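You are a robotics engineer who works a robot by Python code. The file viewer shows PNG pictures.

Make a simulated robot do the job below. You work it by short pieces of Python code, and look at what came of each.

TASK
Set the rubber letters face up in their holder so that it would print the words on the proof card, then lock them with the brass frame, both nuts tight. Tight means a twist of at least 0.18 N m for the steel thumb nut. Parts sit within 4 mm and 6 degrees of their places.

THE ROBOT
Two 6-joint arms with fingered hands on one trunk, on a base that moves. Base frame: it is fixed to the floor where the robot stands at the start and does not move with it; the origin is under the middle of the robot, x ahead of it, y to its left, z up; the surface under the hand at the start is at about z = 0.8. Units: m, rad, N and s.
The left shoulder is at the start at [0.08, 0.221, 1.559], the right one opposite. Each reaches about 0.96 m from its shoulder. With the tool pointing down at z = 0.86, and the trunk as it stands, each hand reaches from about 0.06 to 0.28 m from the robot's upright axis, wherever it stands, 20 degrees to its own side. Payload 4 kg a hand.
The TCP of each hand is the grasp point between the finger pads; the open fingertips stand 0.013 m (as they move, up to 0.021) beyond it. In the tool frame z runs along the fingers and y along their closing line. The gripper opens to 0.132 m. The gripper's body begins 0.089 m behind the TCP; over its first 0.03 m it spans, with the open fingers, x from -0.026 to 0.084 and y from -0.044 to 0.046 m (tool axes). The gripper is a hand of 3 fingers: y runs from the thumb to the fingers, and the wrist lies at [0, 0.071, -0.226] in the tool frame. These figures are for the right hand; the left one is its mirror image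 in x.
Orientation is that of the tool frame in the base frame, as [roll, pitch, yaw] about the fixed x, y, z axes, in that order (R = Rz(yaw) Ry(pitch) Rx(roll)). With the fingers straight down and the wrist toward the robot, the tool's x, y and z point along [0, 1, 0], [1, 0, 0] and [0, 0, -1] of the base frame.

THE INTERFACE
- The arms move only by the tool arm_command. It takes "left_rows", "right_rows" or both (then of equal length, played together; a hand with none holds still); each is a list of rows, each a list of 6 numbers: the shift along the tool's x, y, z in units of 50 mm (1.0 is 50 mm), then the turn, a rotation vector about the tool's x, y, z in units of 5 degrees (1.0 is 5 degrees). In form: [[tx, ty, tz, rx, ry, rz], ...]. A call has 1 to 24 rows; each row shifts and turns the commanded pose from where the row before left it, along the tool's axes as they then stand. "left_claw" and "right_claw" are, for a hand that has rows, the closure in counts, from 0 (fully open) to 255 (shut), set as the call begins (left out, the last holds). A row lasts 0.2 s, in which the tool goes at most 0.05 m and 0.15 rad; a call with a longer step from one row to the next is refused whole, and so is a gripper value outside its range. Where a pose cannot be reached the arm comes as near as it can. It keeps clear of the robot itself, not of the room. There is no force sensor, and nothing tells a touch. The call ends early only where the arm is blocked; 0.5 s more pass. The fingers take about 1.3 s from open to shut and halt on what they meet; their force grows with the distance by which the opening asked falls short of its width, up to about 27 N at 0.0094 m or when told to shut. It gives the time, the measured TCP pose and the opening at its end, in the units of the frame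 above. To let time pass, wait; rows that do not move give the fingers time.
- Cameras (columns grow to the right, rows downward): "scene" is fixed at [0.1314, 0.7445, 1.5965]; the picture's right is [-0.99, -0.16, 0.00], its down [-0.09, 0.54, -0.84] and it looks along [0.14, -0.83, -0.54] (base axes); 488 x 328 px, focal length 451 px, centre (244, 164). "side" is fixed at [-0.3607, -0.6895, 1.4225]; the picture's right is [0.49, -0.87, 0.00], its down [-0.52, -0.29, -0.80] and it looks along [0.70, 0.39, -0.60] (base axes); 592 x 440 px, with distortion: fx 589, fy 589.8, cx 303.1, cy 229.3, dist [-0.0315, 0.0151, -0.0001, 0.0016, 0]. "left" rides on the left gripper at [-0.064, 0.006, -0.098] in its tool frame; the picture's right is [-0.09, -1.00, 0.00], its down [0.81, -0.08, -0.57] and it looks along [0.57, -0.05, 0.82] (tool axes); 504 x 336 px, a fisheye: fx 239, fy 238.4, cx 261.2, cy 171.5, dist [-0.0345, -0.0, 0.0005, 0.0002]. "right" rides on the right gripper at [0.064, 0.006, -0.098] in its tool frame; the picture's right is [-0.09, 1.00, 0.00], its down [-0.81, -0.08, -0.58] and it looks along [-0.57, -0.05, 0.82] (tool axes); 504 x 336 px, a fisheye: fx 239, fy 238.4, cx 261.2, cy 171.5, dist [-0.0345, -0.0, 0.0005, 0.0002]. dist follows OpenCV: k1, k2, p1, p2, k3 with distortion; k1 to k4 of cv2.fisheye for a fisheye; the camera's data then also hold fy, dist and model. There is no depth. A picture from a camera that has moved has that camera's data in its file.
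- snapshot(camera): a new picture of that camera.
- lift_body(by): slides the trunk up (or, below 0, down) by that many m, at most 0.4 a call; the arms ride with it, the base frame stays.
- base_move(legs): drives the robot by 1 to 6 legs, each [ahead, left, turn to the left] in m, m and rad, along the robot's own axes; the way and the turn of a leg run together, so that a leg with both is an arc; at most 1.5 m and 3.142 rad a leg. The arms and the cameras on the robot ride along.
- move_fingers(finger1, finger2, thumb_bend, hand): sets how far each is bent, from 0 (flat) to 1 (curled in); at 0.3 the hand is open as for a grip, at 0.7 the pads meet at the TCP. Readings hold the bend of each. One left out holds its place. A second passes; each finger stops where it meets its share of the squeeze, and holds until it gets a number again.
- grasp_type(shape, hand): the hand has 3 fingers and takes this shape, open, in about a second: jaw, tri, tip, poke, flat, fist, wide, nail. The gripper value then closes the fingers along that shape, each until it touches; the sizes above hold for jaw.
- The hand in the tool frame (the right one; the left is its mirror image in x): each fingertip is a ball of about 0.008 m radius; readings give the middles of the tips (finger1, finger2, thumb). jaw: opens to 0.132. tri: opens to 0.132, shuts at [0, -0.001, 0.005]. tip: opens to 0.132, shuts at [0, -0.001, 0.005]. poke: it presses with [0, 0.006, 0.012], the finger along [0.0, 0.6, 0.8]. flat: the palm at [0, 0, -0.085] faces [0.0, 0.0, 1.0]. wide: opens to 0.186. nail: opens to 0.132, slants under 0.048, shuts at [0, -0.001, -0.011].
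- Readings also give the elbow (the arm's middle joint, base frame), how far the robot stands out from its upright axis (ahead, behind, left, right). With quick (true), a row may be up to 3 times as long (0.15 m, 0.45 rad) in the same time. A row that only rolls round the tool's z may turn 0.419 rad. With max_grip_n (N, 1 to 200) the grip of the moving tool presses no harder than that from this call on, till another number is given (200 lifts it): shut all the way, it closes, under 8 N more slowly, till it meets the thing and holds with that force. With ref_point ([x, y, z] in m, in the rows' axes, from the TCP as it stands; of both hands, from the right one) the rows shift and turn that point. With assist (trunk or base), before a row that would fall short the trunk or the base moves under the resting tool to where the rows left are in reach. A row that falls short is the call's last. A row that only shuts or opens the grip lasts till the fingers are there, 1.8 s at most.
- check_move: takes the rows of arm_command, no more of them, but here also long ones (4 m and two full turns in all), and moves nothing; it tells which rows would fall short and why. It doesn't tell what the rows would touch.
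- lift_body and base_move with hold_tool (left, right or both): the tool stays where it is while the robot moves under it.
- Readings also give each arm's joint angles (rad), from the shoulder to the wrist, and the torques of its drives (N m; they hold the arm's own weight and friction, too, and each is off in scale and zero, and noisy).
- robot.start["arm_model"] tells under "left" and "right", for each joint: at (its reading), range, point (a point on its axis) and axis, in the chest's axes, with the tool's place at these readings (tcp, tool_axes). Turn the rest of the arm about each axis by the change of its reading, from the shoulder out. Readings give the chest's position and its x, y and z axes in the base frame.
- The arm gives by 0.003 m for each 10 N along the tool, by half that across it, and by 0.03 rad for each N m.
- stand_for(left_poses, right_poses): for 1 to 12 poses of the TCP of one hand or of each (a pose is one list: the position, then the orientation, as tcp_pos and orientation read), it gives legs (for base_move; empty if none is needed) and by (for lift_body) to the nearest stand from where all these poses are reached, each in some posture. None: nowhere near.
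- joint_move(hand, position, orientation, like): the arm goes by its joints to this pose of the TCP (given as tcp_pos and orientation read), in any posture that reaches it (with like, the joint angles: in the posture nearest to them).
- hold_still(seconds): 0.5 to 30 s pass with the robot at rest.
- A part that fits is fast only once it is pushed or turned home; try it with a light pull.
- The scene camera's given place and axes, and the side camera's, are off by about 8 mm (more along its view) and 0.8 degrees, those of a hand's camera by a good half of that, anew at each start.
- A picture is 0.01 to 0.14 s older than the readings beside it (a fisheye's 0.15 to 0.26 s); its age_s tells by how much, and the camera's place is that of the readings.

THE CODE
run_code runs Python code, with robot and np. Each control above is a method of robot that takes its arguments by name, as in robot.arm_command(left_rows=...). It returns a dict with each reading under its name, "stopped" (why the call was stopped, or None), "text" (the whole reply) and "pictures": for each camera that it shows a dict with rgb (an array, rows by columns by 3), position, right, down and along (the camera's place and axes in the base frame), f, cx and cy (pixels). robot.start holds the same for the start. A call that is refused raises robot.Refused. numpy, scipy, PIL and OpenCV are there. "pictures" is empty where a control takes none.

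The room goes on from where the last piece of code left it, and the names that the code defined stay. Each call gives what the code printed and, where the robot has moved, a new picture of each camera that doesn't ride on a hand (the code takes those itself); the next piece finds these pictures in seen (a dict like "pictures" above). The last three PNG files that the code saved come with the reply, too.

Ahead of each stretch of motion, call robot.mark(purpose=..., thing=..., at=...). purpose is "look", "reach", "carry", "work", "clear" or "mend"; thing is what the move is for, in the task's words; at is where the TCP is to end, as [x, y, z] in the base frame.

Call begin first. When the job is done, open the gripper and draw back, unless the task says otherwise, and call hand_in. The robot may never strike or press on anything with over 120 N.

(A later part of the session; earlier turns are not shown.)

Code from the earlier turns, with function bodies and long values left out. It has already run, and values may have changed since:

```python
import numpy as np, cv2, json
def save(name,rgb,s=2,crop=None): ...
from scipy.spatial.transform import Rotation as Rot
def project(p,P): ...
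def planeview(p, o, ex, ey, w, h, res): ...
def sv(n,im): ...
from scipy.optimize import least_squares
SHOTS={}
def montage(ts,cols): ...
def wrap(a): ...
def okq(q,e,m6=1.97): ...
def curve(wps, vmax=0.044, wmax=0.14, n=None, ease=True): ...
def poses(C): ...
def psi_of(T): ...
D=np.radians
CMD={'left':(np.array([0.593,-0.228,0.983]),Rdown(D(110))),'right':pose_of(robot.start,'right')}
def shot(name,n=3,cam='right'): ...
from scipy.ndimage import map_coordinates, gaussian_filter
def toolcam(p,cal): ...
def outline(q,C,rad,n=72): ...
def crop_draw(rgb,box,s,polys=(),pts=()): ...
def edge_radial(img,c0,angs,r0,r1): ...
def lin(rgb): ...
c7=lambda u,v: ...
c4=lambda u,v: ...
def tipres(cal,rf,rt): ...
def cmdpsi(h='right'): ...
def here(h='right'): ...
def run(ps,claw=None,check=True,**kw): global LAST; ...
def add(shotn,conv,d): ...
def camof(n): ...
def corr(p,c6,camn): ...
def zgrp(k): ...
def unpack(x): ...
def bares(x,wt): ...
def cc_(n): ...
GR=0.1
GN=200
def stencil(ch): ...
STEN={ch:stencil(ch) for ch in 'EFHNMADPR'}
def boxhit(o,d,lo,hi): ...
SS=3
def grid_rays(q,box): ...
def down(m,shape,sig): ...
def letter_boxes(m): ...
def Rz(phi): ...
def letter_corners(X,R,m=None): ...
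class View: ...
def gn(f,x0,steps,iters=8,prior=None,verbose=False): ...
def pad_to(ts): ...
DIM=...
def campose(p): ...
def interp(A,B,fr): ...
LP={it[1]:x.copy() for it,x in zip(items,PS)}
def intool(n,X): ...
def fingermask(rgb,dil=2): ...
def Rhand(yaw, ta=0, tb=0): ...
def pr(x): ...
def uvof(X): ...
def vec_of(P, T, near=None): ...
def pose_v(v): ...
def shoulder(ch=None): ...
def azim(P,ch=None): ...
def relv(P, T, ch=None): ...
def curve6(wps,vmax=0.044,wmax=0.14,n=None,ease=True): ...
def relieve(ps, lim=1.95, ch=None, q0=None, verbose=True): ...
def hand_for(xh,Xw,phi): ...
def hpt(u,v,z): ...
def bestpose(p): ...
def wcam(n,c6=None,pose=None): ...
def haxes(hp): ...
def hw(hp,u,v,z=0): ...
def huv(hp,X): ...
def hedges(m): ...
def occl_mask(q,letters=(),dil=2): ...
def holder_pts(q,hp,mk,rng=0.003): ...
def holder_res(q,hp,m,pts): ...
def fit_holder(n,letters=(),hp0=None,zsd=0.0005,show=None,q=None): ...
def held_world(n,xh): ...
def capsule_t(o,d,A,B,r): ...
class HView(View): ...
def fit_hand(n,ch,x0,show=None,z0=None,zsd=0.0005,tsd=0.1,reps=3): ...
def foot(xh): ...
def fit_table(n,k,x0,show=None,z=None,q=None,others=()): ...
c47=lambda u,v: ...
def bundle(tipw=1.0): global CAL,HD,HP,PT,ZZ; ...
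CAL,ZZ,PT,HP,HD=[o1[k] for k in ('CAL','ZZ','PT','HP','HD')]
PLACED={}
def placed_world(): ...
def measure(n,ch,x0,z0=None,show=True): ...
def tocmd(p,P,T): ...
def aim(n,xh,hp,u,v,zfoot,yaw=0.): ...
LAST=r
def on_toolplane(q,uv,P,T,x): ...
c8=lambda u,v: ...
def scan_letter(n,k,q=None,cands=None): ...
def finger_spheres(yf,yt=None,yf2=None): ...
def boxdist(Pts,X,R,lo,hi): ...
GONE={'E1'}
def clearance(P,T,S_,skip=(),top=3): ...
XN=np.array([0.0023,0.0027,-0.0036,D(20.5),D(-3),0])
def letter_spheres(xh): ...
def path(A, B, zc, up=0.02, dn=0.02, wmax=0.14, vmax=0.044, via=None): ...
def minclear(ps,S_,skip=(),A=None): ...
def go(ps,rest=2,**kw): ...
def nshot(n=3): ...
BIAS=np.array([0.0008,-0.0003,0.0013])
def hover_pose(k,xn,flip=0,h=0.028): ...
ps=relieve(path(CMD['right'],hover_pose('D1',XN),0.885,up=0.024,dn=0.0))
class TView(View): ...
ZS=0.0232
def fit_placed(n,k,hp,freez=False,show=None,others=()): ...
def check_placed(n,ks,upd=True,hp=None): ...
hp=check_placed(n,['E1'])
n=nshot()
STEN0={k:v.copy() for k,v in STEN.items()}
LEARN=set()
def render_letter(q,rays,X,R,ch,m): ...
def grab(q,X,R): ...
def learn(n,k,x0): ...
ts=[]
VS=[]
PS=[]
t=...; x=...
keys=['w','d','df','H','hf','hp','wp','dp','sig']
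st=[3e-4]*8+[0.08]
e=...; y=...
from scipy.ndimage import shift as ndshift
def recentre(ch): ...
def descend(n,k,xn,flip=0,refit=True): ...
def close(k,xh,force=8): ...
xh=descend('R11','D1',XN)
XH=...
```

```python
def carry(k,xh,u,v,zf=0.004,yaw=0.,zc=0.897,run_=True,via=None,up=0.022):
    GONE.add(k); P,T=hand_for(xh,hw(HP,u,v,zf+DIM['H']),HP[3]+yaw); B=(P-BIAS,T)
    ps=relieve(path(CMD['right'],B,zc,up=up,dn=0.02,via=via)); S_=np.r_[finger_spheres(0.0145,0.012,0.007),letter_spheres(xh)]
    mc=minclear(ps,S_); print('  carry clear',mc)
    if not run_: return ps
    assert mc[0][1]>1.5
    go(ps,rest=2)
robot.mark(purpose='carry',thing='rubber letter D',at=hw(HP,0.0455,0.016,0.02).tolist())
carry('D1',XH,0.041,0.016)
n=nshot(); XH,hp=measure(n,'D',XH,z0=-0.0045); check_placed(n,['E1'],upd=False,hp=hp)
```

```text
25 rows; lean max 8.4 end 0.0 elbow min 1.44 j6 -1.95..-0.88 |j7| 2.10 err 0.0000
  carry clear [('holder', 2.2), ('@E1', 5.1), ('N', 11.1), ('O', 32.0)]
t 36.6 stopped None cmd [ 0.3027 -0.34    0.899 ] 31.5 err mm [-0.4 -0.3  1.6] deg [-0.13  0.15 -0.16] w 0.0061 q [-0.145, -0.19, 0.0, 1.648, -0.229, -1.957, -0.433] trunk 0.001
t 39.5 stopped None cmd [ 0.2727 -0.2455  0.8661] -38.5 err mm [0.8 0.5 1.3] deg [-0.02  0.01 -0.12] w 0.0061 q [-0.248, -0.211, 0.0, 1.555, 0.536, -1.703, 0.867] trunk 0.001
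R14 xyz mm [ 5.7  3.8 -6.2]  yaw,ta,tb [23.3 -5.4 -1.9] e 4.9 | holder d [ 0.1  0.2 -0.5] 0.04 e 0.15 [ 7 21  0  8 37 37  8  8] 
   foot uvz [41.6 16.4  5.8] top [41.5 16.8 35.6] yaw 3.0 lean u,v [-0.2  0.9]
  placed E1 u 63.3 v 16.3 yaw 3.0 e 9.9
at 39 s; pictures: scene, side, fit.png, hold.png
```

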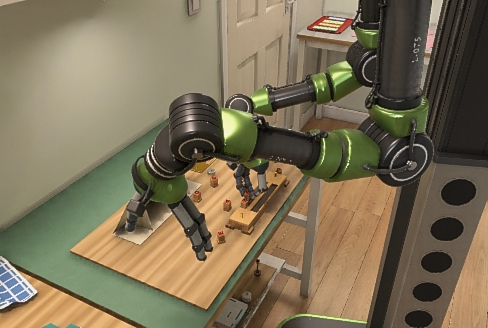

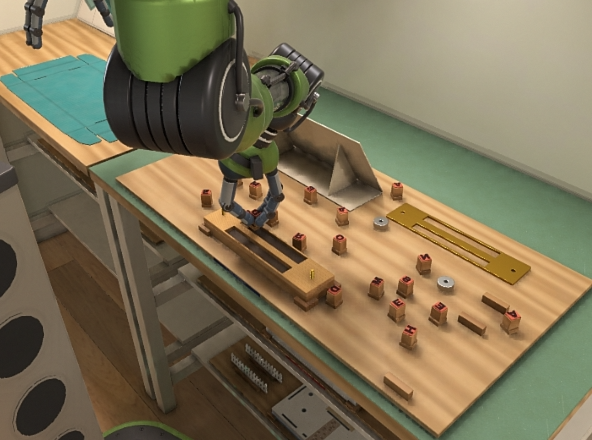

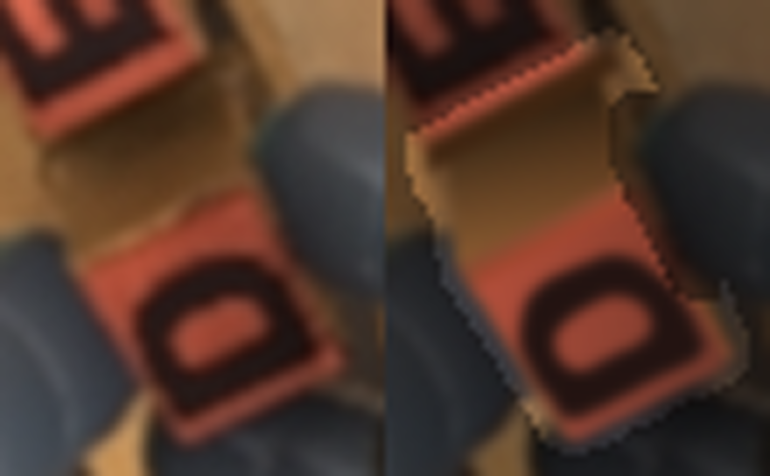

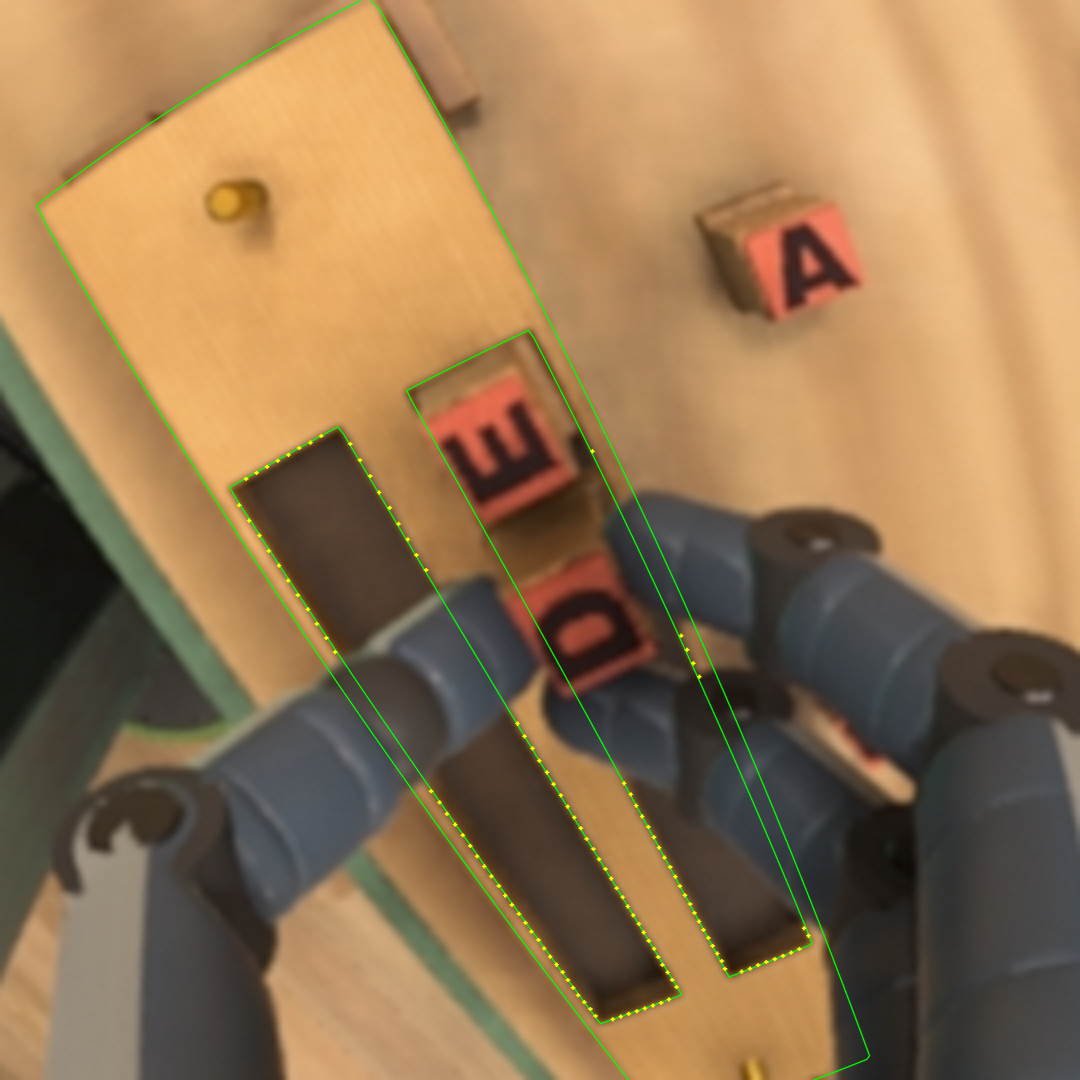

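```python
def insert(n,k,xh,hp,u0,u1,v,zend=-0.0058,yaw=0.,slide=1):
    G=[aim(n,xh,hp,u0,v,0.0025,yaw),aim(n,xh,hp,u0,v,0.0005,yaw),aim(n,xh,hp,u0,v,-0.003,yaw)]
    G+=[aim(n,xh,hp,u0+(u1-u0)*(i+1)/(slide+1),v,zend+0.0004,yaw) for i in range(slide)]+[aim(n,xh,hp,u1,v,zend,yaw)]
    go(G,rest=1)
    n=nshot(); x,hp=measure(n,k[0],xh,z0=xh[2])
    return n,x,hp
n,XH,hp=insert(n,'D1',XH,hp,0.042,0.0456,0.016); check_placed(n,['E1'],upd=False,hp=hp)
```

```text
t 40.8 stopped None cmd [ 0.2732 -0.2412  0.8544] -41.5 err mm [-0.  -0.3 -0.2] deg [-0.04  0.09  0.06] w 0.0061 q [-0.269, -0.208, 0.0, 1.515, 0.545, -1.63, 0.906] trunk 0.001
R15 xyz mm [ 5.4  3.7 -5.4]  yaw,ta,tb [24.  -9.  -5.2] e 6.5 | holder d [ 0.7  0.1 -1.6] 0.01 e 0.17 [ 4 24  0  6 39 38  8  8] 
   foot uvz [42.6 13.6 -7.2] top [44.4 15.6 22.5] yaw 0.7 lean u,v [3.5 3.7]
  placed E1 u 63.5 v 16.3 yaw 2.5 e 11.9
at 41 s; pictures: scene, side, fit.png, hold.png
```

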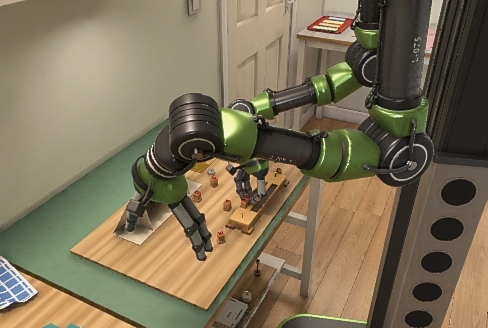

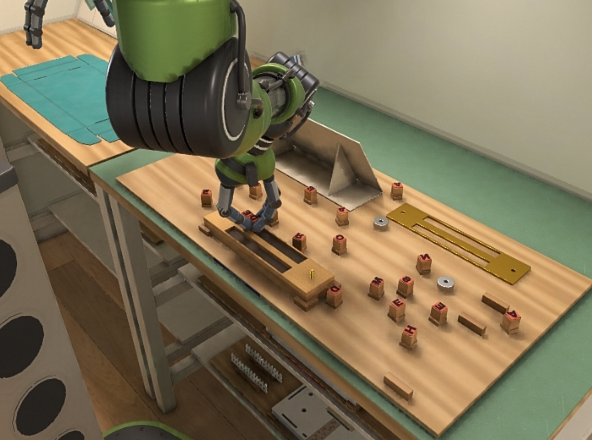

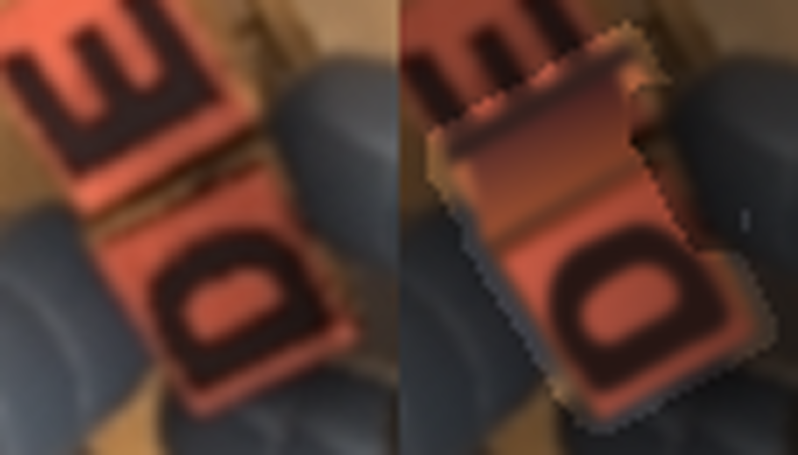

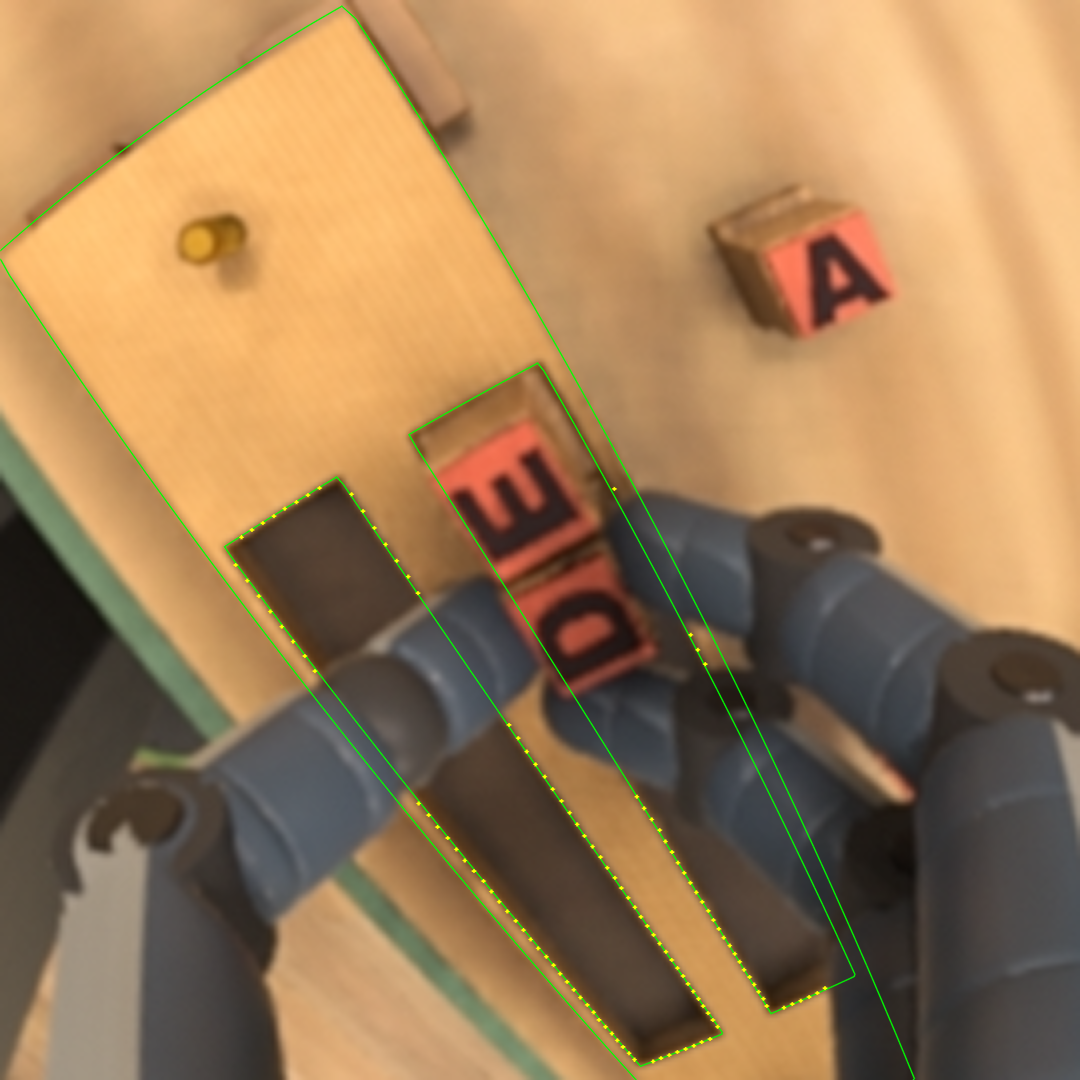

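```python
_HVinit=HView.__init__
OCC=[]
def _init2(s,q,X,R,ch,tips,pad=3):
    _HVinit(s,q,X,R,ch,tips,pad)
    if OCC:
        o=R.T@(q['position']-X); d=s.rays@R; tl=np.full(len(d),np.inf); to=tl.copy()
        for lo,hi in letter_boxes(DIM): tl=np.minimum(tl,boxhit(o,d,lo,hi)[0])
        for X2,R2 in OCC:
            if np.linalg.norm(X2-X)>0.045: continue
            for lo,hi in letter_boxes(dict(DIM,hg=0.0,hp=0.0034))[1:]: to=np.minimum(to,boxhit(R2.T@(q['position']-X2),s.rays@R2,lo,hi)[0])
        fr=((to<tl)&(to<np.linalg.norm(o)+0.012)).reshape(s.shape[0]//SS,SS,s.shape[1]//SS,SS).mean((1,3))>0.3
        s.k&=~(cv2.dilate(fr.astype(np.uint8),np.ones((5,5),np.uint8))>0); s.w=np.ones(s.k.sum())
HView.__init__=_init2
def measure(n,ch,x0,z0=None,show=True,tsd=0.03):
    hp,eh,cnt=fit_holder(n,[held_world(n,x0)]+placed_world(),zsd=0.0003,show='hold.png' if show else None)
    P,T=bestpose(SHOTS[n]); OCC[:]=[(T.T@(hw(hp,u,v,z)-P),T.T@Rz(hp[3]+a_)) for (u,v,z,a_) in PLACED.values()]
    xh,e=fit_hand(n,ch,x0,'fit.png' if show else None,z0=z0,tsd=tsd,zsd=0.0003); OCC[:]=[]
    X,R=held_world(n,xh); F=huv(hp,X+R@np.array([0,0,-DIM['H']])); a_,b_=haxes(hp)
    print(n,pr(xh),'e %.1f'%e,'| holder d',np.round(huv(HP,hp[:3])*1000,1),round(np.degrees(hp[3]-HP[3]),2),'e %.2f'%(eh*1000),cnt,'\n   foot uvz',np.round(F*1000,1),'top',np.round(huv(hp,X)*1000,1),'yaw %.1f'%np.degrees(wrap(np.arctan2(R[1,1],R[0,1])-hp[3])),'lean u,v',np.round(np.degrees([R[:,2]@a_,R[:,2]@b_]),1))
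    return xh,hp
x14=np.array([0.0057,0.0038,-0.0058,D(23.3),D(-5.4),D(-1.9)])
measure('R14','D',x14,show=False); measure('R15','D',x14,show=False)
def release(k,u,v,name,claw=209,yaw=0.):
    robot.mark(purpose='clear',thing='rubber letter '+name,at=(CMD['right'][0]+[0,0,0.025]).tolist())
    run([CMD['right']],claw=claw); PLACED[k]=(u,v,ZS,yaw)
    n=nshot(); near=[j for j in PLACED if abs(PLACED[j][0]-u)<0.04]; check_placed(n,near); save('placed.png',SHOTS[n]['rgb'],4,(150,20,390,230))
def reach(k,xn,flip=0,zc=0.885,up=0.022,via=None,run_=True,claw=None):
    ps=relieve(path(CMD['right'],hover_pose(k,xn,flip),zc,up=up,dn=0.006,via=via)); mc=minclear(ps,finger_spheres(0.02)); print('  reach clear',mc)
    if not run_: return ps
    assert mc[0][1]>0.5
    robot.mark(purpose='reach',thing='rubber letter '+k[0],at=[*LP[k][:2],0.837])
    go(ps,rest=2,claw=claw); n=nshot(); save('right.png',SHOTS[n]['rgb'],2); return n
release('D1',0.0448,0.016,'D')
XN=np.array([0.0030,0.0028,-0.0036,D(21.5),D(-3.5),0])
n=reach('A1',XN)
```

```text
R14 xyz mm [ 6.   3.8 -6.5]  yaw,ta,tb [22.9 -5.2 -1.6] e 4.9 | holder d [ 0.1  0.2 -0.5] 0.04 e 0.15 [ 7 21  0  8 37 37  8  8] 
   foot uvz [42.  16.5  6.2] top [41.7 16.9 36. ] yaw 2.6 lean u,v [-0.6  0.8]
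R15 xyz mm [ 6.   3.8 -6.4]  yaw,ta,tb [23.4 -3.2 -2.6] e 5.4 | holder d [ 0.6  0.1 -1.6] 0.01 e 0.17 [ 3 24  0  6 39 38  8  8] 
   foot uvz [44.4 16.7 -6.3] top [44.8 15.7 23.5] yaw 0.3 lean u,v [ 0.8 -2. ]
t 42.1 stopped None cmd [ 0.2732 -0.2412  0.8544] -41.5 err mm [ 0.2 -0.1 -0.2] deg [-0.04  0.09  0.06] w 0.0252 q [-0.269, -0.208, 0.0, 1.513, 0.545, -1.63, 0.906] trunk 0.001
  placed E1 u 63.8 v 16.4 yaw 0.6 e 11.8
  placed D1 u 46.5 v 16.3 yaw -0.1 e 8.5
15 rows; lean max 6.1 end 0.0 elbow min 1.27 j6 -1.95..-1.65 |j7| 0.93 err 0.0000
  reach clear [('holder', 2.5), ('@D1', 2.8), ('@E1', 7.1), ('A1', 14.5)]
t 45.6 stopped None cmd [ 0.336  -0.241   0.8631] 50.1 err mm [0.1 0.4 2.1] deg [-0.02 -0.09 -0.01] w 0.0254 q [-0.449, 0.047, 0.0, 1.283, -0.251, -1.92, -0.45] trunk 0.001
at 46 s; pictures: scene, side, placed.png, right.png
```

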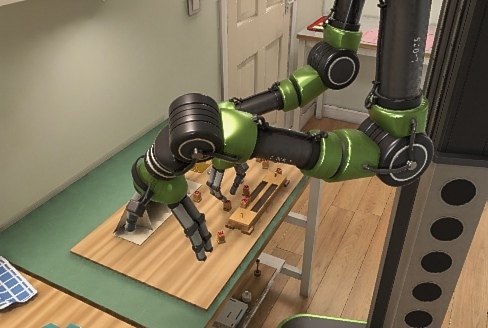

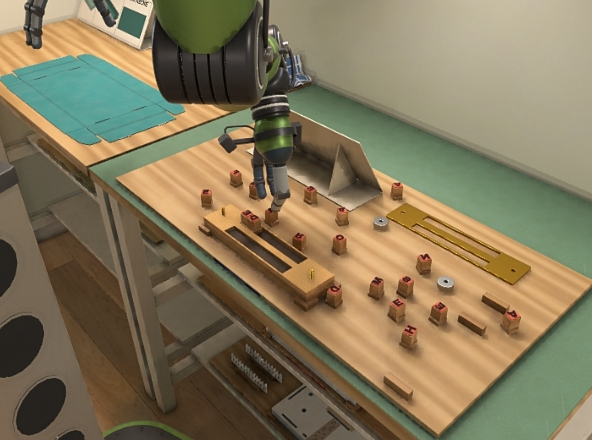

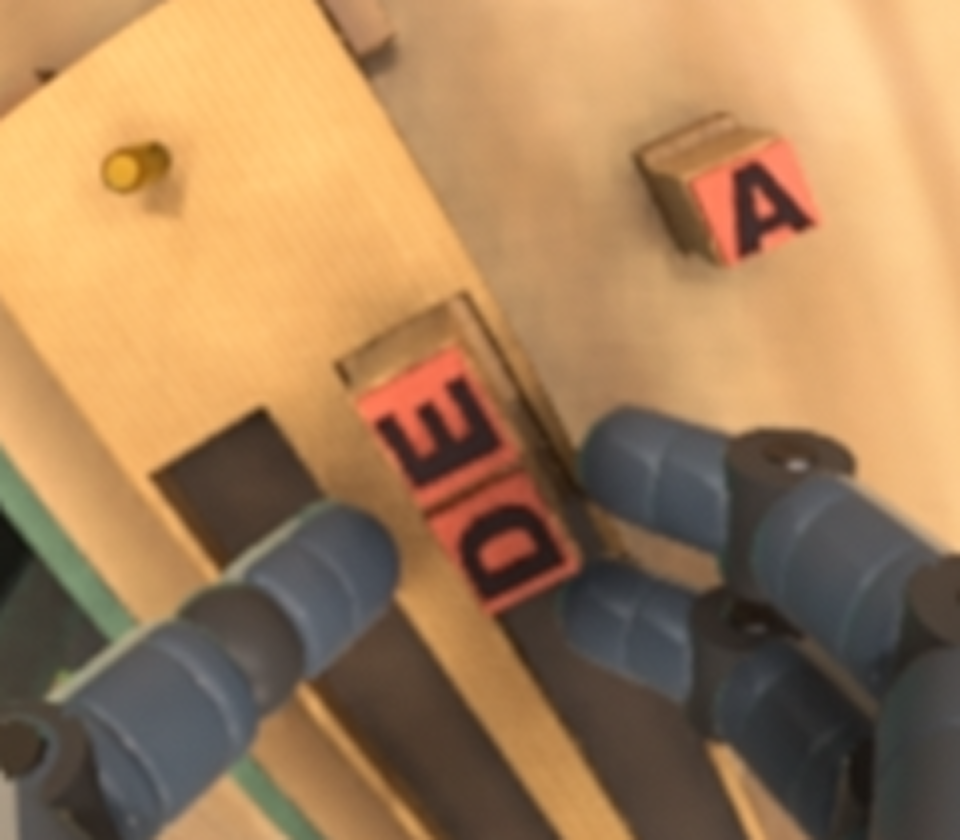

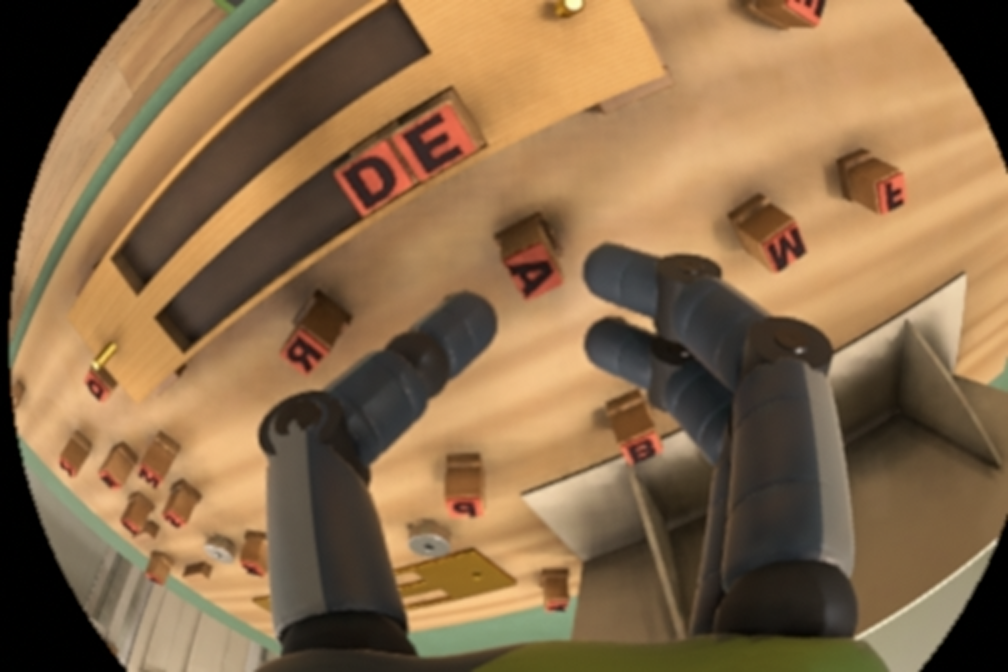

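```python
hp=check_placed(n,['E1','D1']); print(np.round(huv(HP,hp[:3])*1000,1),np.degrees(hp[3]-HP[3]))
def grip_lift(k,xh,force=8,h=0.026):
    P,T=CMD['right']; robot.mark(purpose='carry',thing='rubber letter '+k[0],at=hw(HP,GOAL[k][0],GOAL[k][1],0.02).tolist())
    run([CMD['right']],claw=255,max_grip_n=force)
    go([(P+[0,0,h*f],T) for f in (0.3,0.8,1)],rest=1); print('  tips',LAST['right_fingertips'])
    n=nshot(); x0=xh+[0.0008,0.0002,-0.0008,0,0,0]; x,e=fit_hand(n,k[0],x0,'fit.png',zsd=0.0003); print('  held',pr(x),'e %.1f'%e,'foot',np.round(foot(x)*1000,1)); save('right.png',SHOTS[n]['rgb'],4,(170,70,370,230))
    return x
UU=[0.0635-0.01775*i for i in range(7)]+[-0.0618]
GOAL={k:(UU[i],0.016) for i,k in enumerate(['E1','D1','A1','M1','D2','N','A3','H1'])}
GOAL.update({k:(UU[i],-0.016) for i,k in enumerate(['A2','R','E3','M2','E2','H2','P','E4'])})
xh=descend(n,'A1',XN)
if np.abs(xh[:2]-XN[:2]).max()<0.0018: XH=grip_lift('A1',xh)
```

```text
placed E1 u 64.0 v 15.8 yaw 1.1 e 8.2
  placed D1 u 46.6 v 15.5 yaw 0.6 e 9.3
[-1.8  0.5 -0.8] 0.2709580546858551
A1 [ 0.3345 -0.238 ] 71.9 e 6.6 moved [-1.7 -0.6]
clear [('holder', 19.0), ('@D1', 25.2), ('R', 29.1)]
t 46.8 stopped None cmd [ 0.3351 -0.2427  0.8342] 50.4 err mm [1.3 1.1 2.5] deg [-0.07 -0.21 -0.34] w 0.0254 q [-0.443, 0.079, 0.0, 1.155, -0.246, -1.826, -0.429] trunk 0.001
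  before closing xyz mm [ 4.8  4.2 -4. ]  yaw,ta,tb [21.7 -3.5 -0.3] e 4.0 | by table height [ 4.5  4.2 -3.4]
at 47 s; pictures: scene, side
```

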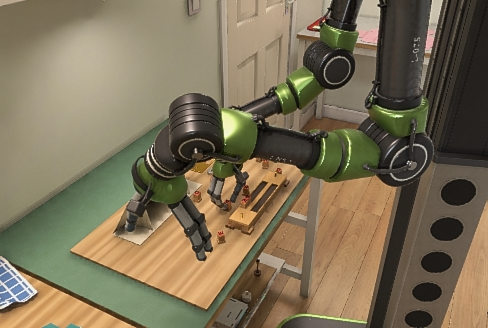

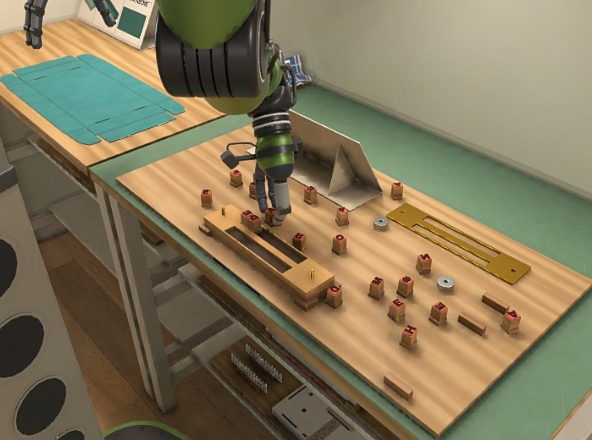

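```python
XH=grip_lift('A1',xh)
def carry(k,xh,u,v,zf=0.004,yaw=0.,zc=0.897,run_=True,via=None,up=0.0,dn=0.022):
    GONE.add(k); P,T=hand_for(xh,hw(HP,u,v,zf+DIM['H']),HP[3]+yaw); B=(P-BIAS,T)
    ps=relieve(path(CMD['right'],B,zc,up=up,dn=dn,via=via)); tp=np.abs(np.array(LAST['right_fingertips'])[:,1]); S_=np.r_[finger_spheres(tp[0],tp[2],tp[1]),letter_spheres(xh)]
    mc=minclear(ps,S_); print('  carry clear',mc)
    if not run_: return ps
    assert mc[0][1]>1.5
    go(ps,rest=2); n=nshot(); x,hp=measure(n,k[0],xh); return n,x,hp
if abs(np.degrees(XH[3])-22)<8: n,XH,hp=carry('A1',XH,GOAL['A1'][0]-0.0045,0.016)
```

```text
t 48.3 stopped None cmd [ 0.3351 -0.2427  0.8342] 50.4 err mm [1.3 1.3 2.3] deg [-0.07 -0.21 -0.34] w 0.0095 q [-0.443, 0.08, 0.0, 1.154, -0.246, -1.826, -0.428] trunk 0.001
t 49.5 stopped None cmd [ 0.3351 -0.2427  0.8602] 50.4 err mm [2.  0.1 1.8] deg [-0.07 -0.21 -0.34] w 0.0082 q [-0.442, 0.047, 0.0, 1.276, -0.255, -1.909, -0.454] trunk 0.001
  tips [[0.0118, 0.0121, 0.0049], [-0.0123, 0.0038, 0.004], [-0.0002, -0.0131, 0.0027]]
  held xyz mm [ 5.3  1.7 -6.3]  yaw,ta,tb [22.8 -5.8 -1.6] e 4.7 foot [ 3.3 -0.8 23.3]
14 rows; lean max 8.2 end 0.0 elbow min 1.48 j6 -1.95..-1.68 |j7| 0.88 err 0.0000
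  carry clear [('holder', 2.2), ('@D1', 5.8), ('@E1', 18.6), ('R', 38.2)]
Traceback (most recent call last):
  File "code45", line 10, in <module>
    if abs(np.degrees(XH[3])-22)<8: n,XH,hp=carry('A1',XH,GOAL['A1'][0]-0.0045,0.016)
                                            ~~~~~^^^^^^^^^^^^^^^^^^^^^^^^^^^^^^^^^^^^
  File "code45", line 9, in carry
    go(ps,rest=2); n=nshot(); x,hp=measure(n,k[0],xh); return n,x,hp
    ~~^^^^^^^^^^^
  File "code37", line 32, in go
    return run(ps,**kw)
  File "code17", line 12, in run
    r=robot.arm_command(right_rows=rows,**kw); LAST=r; CMD['right']=ps[-1]
Refused: row 1 steps farther than a row can; nothing moved
at 50 s; pictures: scene, side, fit.png, right.png
```

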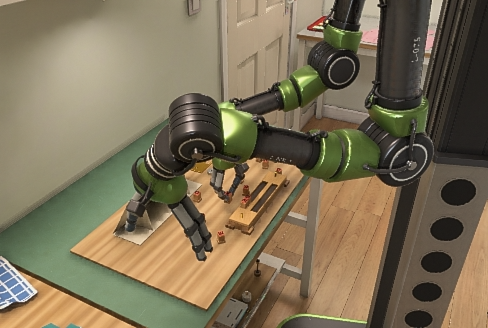

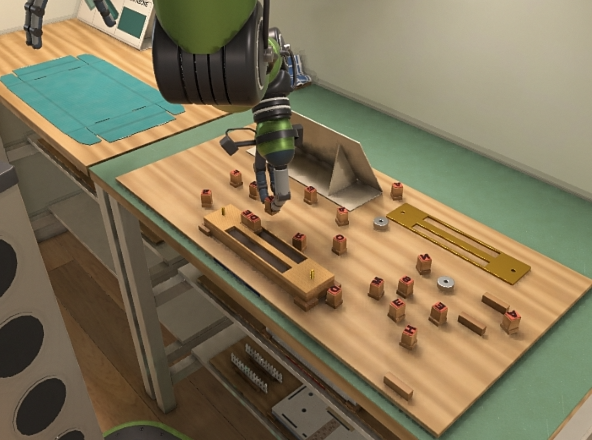

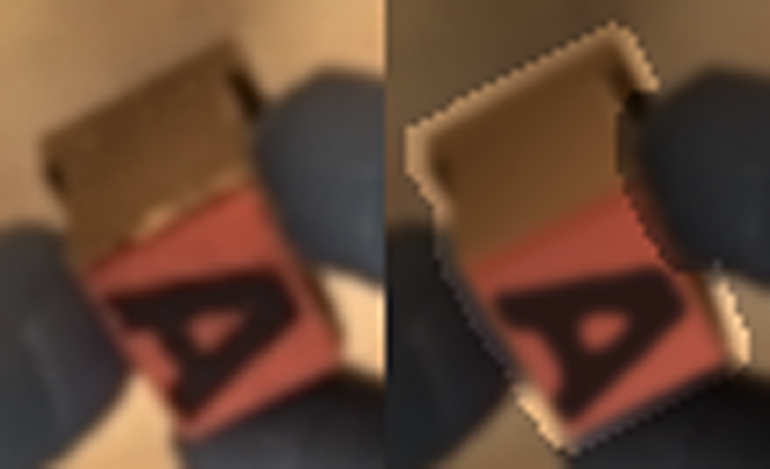

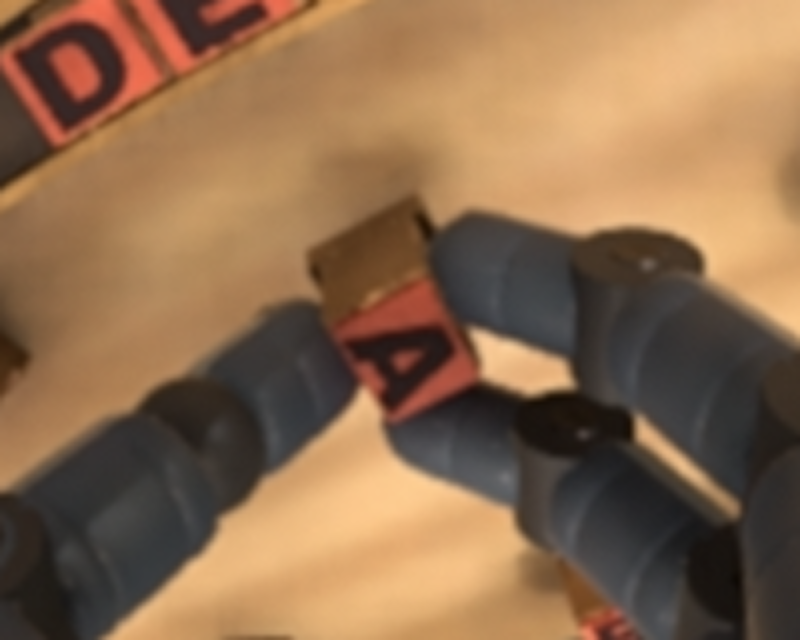

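```python
def subdivide(ps,A=None):
    prev=A or CMD['right']; o=[]
    for B in ps:
        m=int(np.ceil(max(np.linalg.norm(B[0]-prev[0])/0.0495,Rot.from_matrix(prev[1].T@B[1]).magnitude()/0.1492,1e-9)))
        o+=interp(prev,B,[(i+1)/m for i in range(m)]) if m>1 else [B]; prev=B
    return o
def go(ps,rest=2,**kw):
    ps=subdivide(ps); ps=ps+[ps[-1]]*rest
    while len(ps)>24:
        k=min(24,max(len(ps)-24,3)); run(ps[:k],**kw); kw={}; ps=ps[k:]
    return run(ps,**kw)
n,XH,hp=carry('A1',XH,GOAL['A1'][0]-0.0045,0.016)
```

```text
14 rows; lean max 8.2 end 0.0 elbow min 1.48 j6 -1.95..-1.68 |j7| 0.88 err 0.0000
  carry clear [('holder', 2.2), ('@D1', 5.8), ('@E1', 18.6), ('R', 38.2)]
t 53.2 stopped None cmd [ 0.2679 -0.2627  0.8652] -41.2 err mm [2.8 0.9 1.7] deg [-0.11 -0.02  0.06] w 0.0081 q [-0.208, -0.246, 0.0, 1.585, 0.515, -1.684, 0.866] trunk 0.001
R20 xyz mm [ 5.1  1.5 -6.6]  yaw,ta,tb [24.  -5.3 -1.1] e 4.7 | holder d [ 0.2  1.4 -0.6] 0.04 e 0.21 [16 16  0  7 38 38  8  8] 
   foot uvz [25.1 16.   5.1] top [24.8 15.7 34.9] yaw 1.3 lean u,v [-0.4 -0.6]
at 53 s; pictures: scene, side, hold.png, fit.png
```

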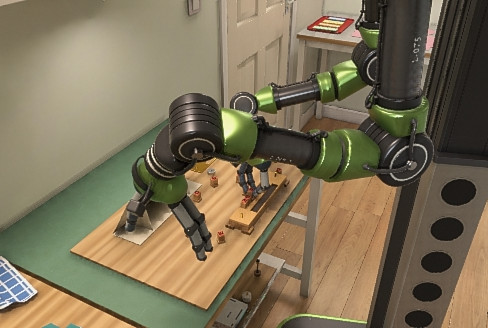

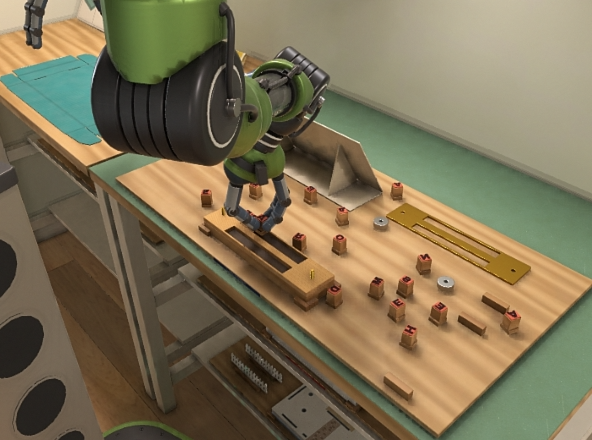

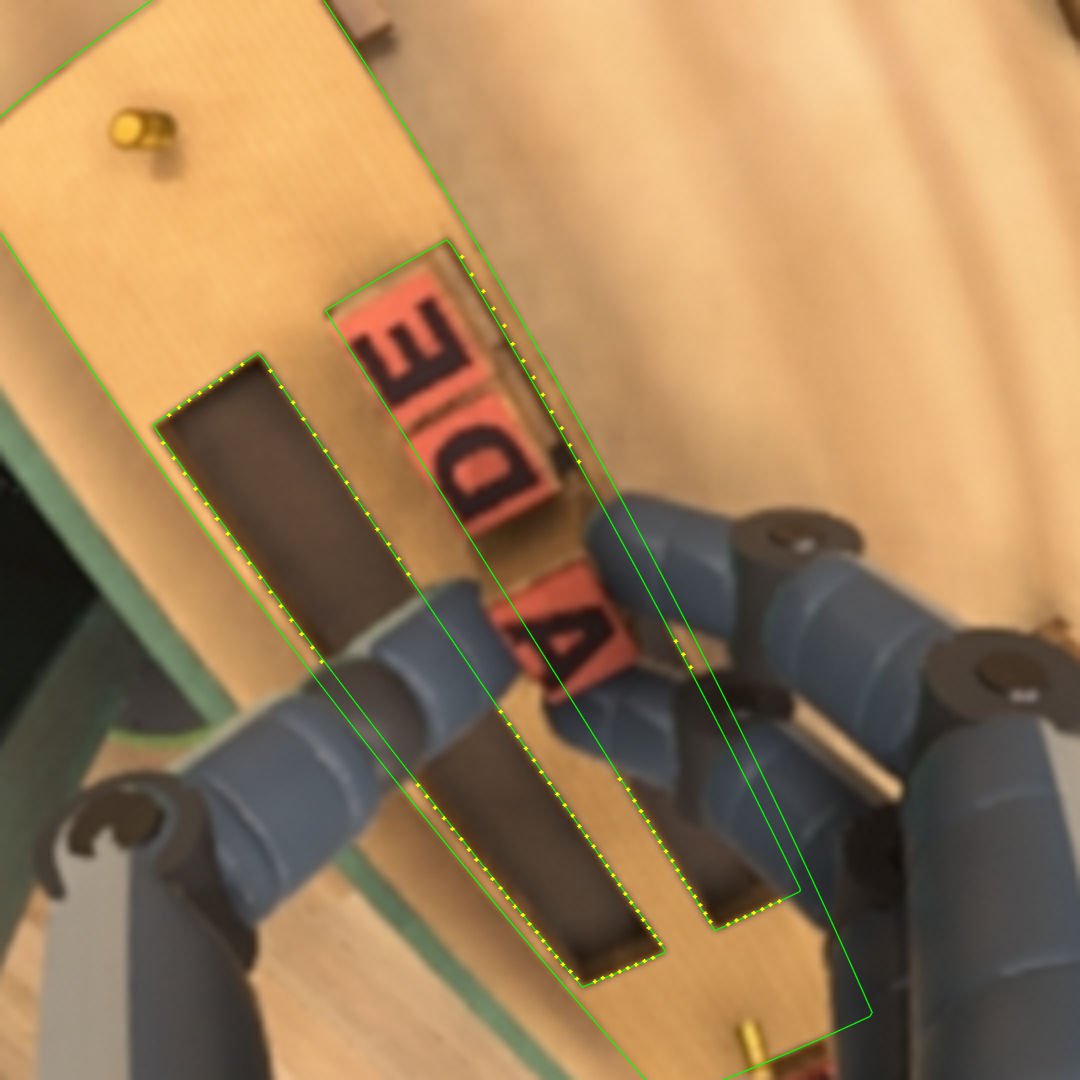

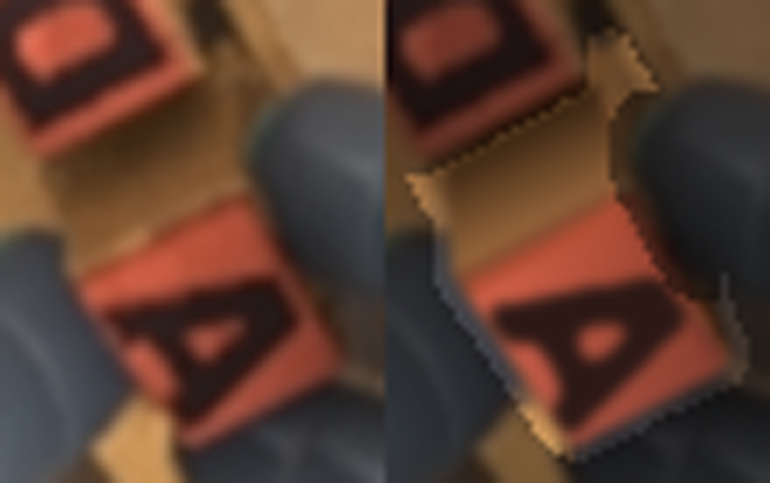

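```python
def hedges(m):
    o=[]; us=np.arange(-0.069,0.0691,0.003)
    for s in (1,-1):
        c_=s*m['pt']/2; pu=[p_[0] for p_ in PLACED.values() if p_[1]*s>0]
        free=lambda u:all(abs(u-a_)>0.011 for a_ in pu); uf=np.array([u for u in us if free(u)])
        o+=[(1,c_+m['sw']/2,1,uf,1.),(1,c_-m['sw']/2,-1,uf,1.)]
        vs=c_+np.arange(-0.007,0.0071,0.002)
        o+=[(0,m['sl']/2,1,vs if free(0.068) else [],1.5),(0,-m['sl']/2,-1,vs if free(-0.068) else [],1.5)]
    uo=np.r_[np.arange(-0.122,-0.078,0.003),np.arange(0.080,0.123,0.003)]; vo=np.arange(-0.024,0.0241,0.003)
    o+=[(1,m['W']/2,-1,uo,0.7),(1,-m['W']/2,1,uo,0.7),(0,m['L']/2,-1,vo,0.7),(0,-m['L']/2,1,vo,0.7)]
    return o
def fit_holder(n,letters=(),hp0=None,zsd=0.0005,show=None,q=None):
    q=q or wcam(n); hp=(HP if hp0 is None else hp0).copy(); z0=HP[2]; mk=occl_mask(q,letters)
    for rng in (0.004,0.002):
        pts=holder_pts(q,hp,mk,rng)
        s=least_squares(lambda x:np.r_[holder_res(q,x,HD,pts)/0.0003,(x[2]-z0)/zsd,(x[:2]-HP[:2])/0.003,(x[3]-HP[3])/0.005],hp,loss='soft_l1',x_scale=[1e-3,1e-3,1e-3,1e-2]); hp=s.x
    SHOTS[n]['hpts']=pts; SHOTS[n]['hp']=hp
    if show:
        pl=[project(q,hw(hp,*[np.interp(np.linspace(0,4,200),range(5),a_) for a_ in (np.array([-1,1,1,-1,-1])*a/2,c_+np.array([-1,-1,1,1,-1])*b/2)])) for a,b,c_ in ((HD['sl'],HD['sw'],HD['pt']/2),(HD['sl'],HD['sw'],-HD['pt']/2),(HD['L'],HD['W'],0))]
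        sv(show,crop_draw(q['rgb'],(130,0,400,270),3,pl,pts[:,1:]))
    return hp,np.sqrt(np.mean(holder_res(q,hp,HD,pts)**2)),np.bincount(pts[:,0].astype(int),minlength=12)
for nn in ('R1','R8c','R9','R14','R15','R17','R20'):
    hp,e,cnt=fit_holder(nn,placed_world()+[held_world(nn,XH)],zsd=0.0003); pts=SHOTS[nn]['hpts']; rs=holder_res(wcam(nn),hp,HD,pts)
    print(nn,np.round(huv(HP,hp[:3])*1000,1),round(np.degrees(hp[3]-HP[3]),2),[round(float(np.median(rs[pts[:,0]==i])/hedges(HD)[i][4]*1000),2) if cnt[i] else None for i in range(12)],cnt[8:])
```

```text
R1 [-0.1 -0.1  0.2] 0.16 [0.1, 0.0, None, -0.09, 0.0, -0.1, 0.3, -0.09, -0.2, 0.3, -0.3, 0.22] [29 30 14 11]
R8c [-1.3  0.7 -0.2] 0.1 [0.07, 0.1, None, 0.08, 0.0, -0.19, 0.2, -0.0, -0.29, 0.35, -0.42, -0.61] [22 27 17  5]
R9 [-0.6  0.7 -1. ] 0.02 [0.17, 0.08, None, -0.01, -0.01, -0.22, 0.19, 0.06, -0.24, 0.26, -0.44, -0.7] [21 24 17  4]
R14 [-0.3  0.1 -0.8] 0.04 [0.34, 0.09, None, 0.12, 0.08, -0.18, 0.31, -0.06, -0.28, 0.37, -0.41, -0.26] [17 29 16  5]
R15 [ 0.2 -0.  -1.9] 0.01 [0.3, 0.08, None, 0.02, 0.09, -0.22, 0.25, -0.03, -0.29, 0.4, -0.44, -0.29] [15 30 17  2]
R17 [-1.9  0.5 -0.9] 0.35 [-0.0, -0.1, None, 0.1, 0.1, 0.01, 0.18, -0.1, -0.4, 0.2, -0.98, -0.65] [18 11  6  4]
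R20 [-0.1  1.2 -0.9] 0.09 [0.29, 0.08, None, -0.01, 0.08, -0.21, 0.1, 0.0, -0.37, 0.36, -0.61, -0.21] [12 21 11  6]
at 53 s; pictures: none, as the robot has not moved
```

```python
HD.update(W=0.0579,L=0.2563,sl=0.1448,sw=0.0205)
XH,hp=measure('R20','A',XH,show=False)
n,XH,hp=insert('R20','A1',XH,hp,0.025,0.0283,0.0162)
```

```text
R20 xyz mm [ 5.1  1.5 -6.6]  yaw,ta,tb [24.  -5.3 -1.1] e 4.7 | holder d [-0.1  1.2 -1. ] 0.09 e 0.20 [ 4 16  0  7 38 38  8  8 12 21 11  6] 
   foot uvz [25.3 16.2  5.5] top [25.1 15.9 35.3] yaw 1.2 lean u,v [-0.4 -0.6]
t 54.6 stopped None cmd [ 0.2691 -0.2597  0.854 ] -42.3 err mm [ 0.5 -1.2  1.5] deg [-0.08 -0.05  0.08] w 0.0082 q [-0.215, -0.229, 0.0, 1.532, 0.524, -1.651, 0.878] trunk 0.001
R21 xyz mm [ 5.7  1.5 -7.4]  yaw,ta,tb [24.4 -3.3 -1.7] e 5.2 | holder d [-0.6  0.4 -0.6] 0.02 e 0.16 [ 3 19  0  8 39 38  8  8 11 16 11  3] 
   foot uvz [26.7 16.5 -5.4] top [27.  15.5 24.4] yaw 0.5 lean u,v [ 0.6 -2. ]
at 55 s; pictures: scene, side, hold.png, fit.png
```

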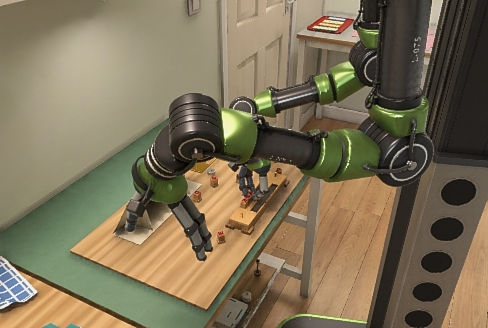

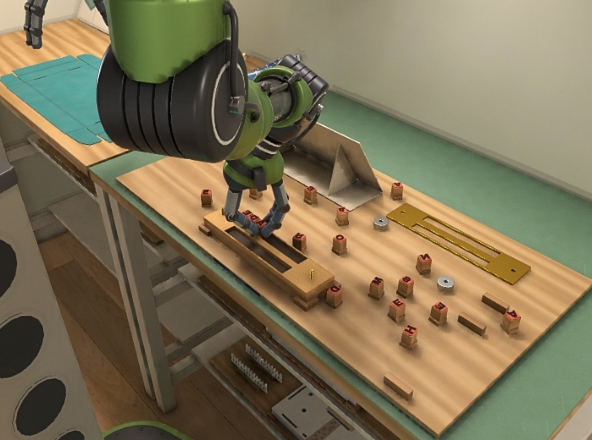

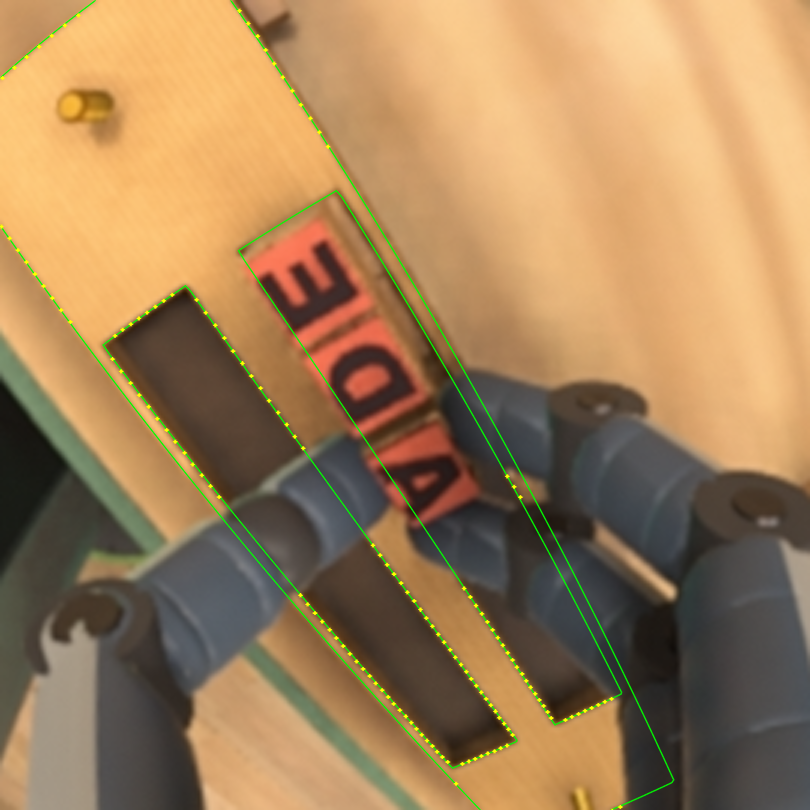

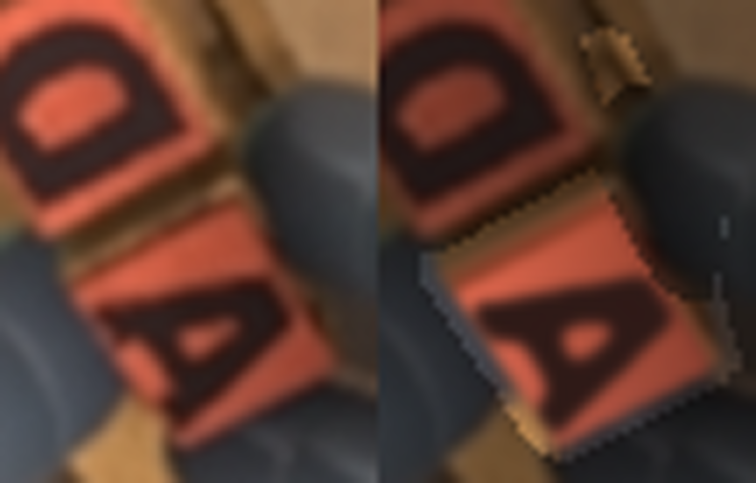

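```python
release('A1',0.0275,0.016,'A')
XN=np.array([0.0024,0.0022,-0.0036,D(22),D(-4),0])
n=reach('M1',XN)
x,v,t=learn(n,'M1',fit_table(n,'M1',LP['M1'])[0]); recentre('M'); LP['M1']=x
xh=descend(n,'M1',XN)
ok=lambda xh,xn:(-0.0012<xh[0]-xn[0]<0.003) and abs(xh[1]-xn[1])<0.0025 and abs(xh[3]-xn[3])<D(5)
if ok(xh,XN):
    XH=grip_lift('M1',xh)
    if abs(np.degrees(XH[3])-22)<8: n,XH,hp=carry('M1',XH,GOAL['M1'][0]-0.0045,0.016)
```

```text
t 56.1 stopped None cmd [ 0.2691 -0.2597  0.854 ] -42.3 err mm [ 0.3 -0.9  1.1] deg [-0.05 -0.    0.2 ] w 0.0248 q [-0.215, -0.229, 0.0, 1.531, 0.524, -1.649, 0.876] trunk 0.001
  placed E1 u 63.8 v 16.5 yaw 0.8 e 8.7
  placed D1 u 46.3 v 16.3 yaw -0.1 e 9.8
  placed A1 u 28.1 v 16.0 yaw 0.7 e 8.1
7 rows; lean max 0.0 end 0.0 elbow min 1.06 j6 -1.76..-1.67 |j7| 0.93 err 0.0000
  reach clear [('holder', 2.1), ('@A1', 5.0), ('@D1', 5.2), ('@E1', 6.7)]
t 58.0 stopped None cmd [ 0.3891 -0.1676  0.8632] -30.4 err mm [0.1 1.8 1.8] deg [-0.06  0.25 -0.44] w 0.0242 q [-0.387, 0.206, 0.0, 1.082, 0.508, -1.674, 0.866] trunk 0.001
learned M [ 0.3923 -0.1671] -7.8 e 7.6 6.6 box [-6.8  6.4 -5.9  5.4]
M1 [ 0.3925 -0.1669] -8.0 e 6.6 moved [0.2 0.2]
clear [('holder', 32.8), ('E2', 36.1), ('F', 37.5)]
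t 59.1 stopped None cmd [ 0.3895 -0.1691  0.8351] -29.7 err mm [1.7 0.8 1.9] deg [-0.05 -0.06 -0.16] w 0.0242 q [-0.384, 0.25, 0.0, 0.932, 0.494, -1.583, 0.794] trunk 0.001
  before closing xyz mm [ 3.1  1.3 -3.7]  yaw,ta,tb [21.2 -3.9 -0.1] e 4.7 | by table height [ 2.9  1.2 -3.4]
t 60.6 stopped None cmd [ 0.3895 -0.1691  0.8351] -29.7 err mm [1.3 0.6 1.7] deg [-0.05 -0.06 -0.16] w 0.0061 q [-0.384, 0.25, 0.0, 0.93, 0.494, -1.583, 0.794] trunk 0.001
t 61.8 stopped None cmd [ 0.3895 -0.1691  0.8611] -29.7 err mm [0.  0.  2.9] deg [-0.05 -0.06 -0.16] w 0.0042 q [-0.382, 0.204, 0.0, 1.082, 0.497, -1.676, 0.843] trunk 0.001
  tips [[0.0121, 0.014, 0.0052], [-0.0117, 0.0051, 0.0045], [-0.0005, -0.0108, 0.0038]]
  held xyz mm [ 5.5  3.8 -5. ]  yaw,ta,tb [24.9 -6.5 -0.9] e 4.7 foot [ 3.6  1.  24.6]
7 rows; lean max 0.0 end 0.0 elbow min 1.29 j6 -1.79..-1.68 |j7| 0.93 err 0.0000
  carry clear [('holder', 2.2), ('@A1', 4.4), ('@D1', 9.8), ('@E1', 15.1)]
t 63.7 stopped None cmd [ 0.2605 -0.2781  0.8663] -43.3 err mm [ 1.7 -0.1  1.5] deg [-0.09  0.01 -0.19] w 0.0067 q [-0.162, -0.283, 0.0, 1.623, 0.501, -1.679, 0.862] trunk 0.001
R26 xyz mm [ 5.7  3.3 -6.1]  yaw,ta,tb [25.3 -5.6 -0. ] e 5.5 | holder d [-1.   0.3 -3.6] 0.07 e 0.20 [ 5  7  0  3 38 37  8  8  6 24  6  7] 
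   foot uvz [ 8.1 16.6  8.7] top [ 7.7 16.1 38.5] yaw 0.1 lean u,v [-0.8 -1. ]
at 64 s; pictures: scene, side, right.png, hold.png, fit.png
```

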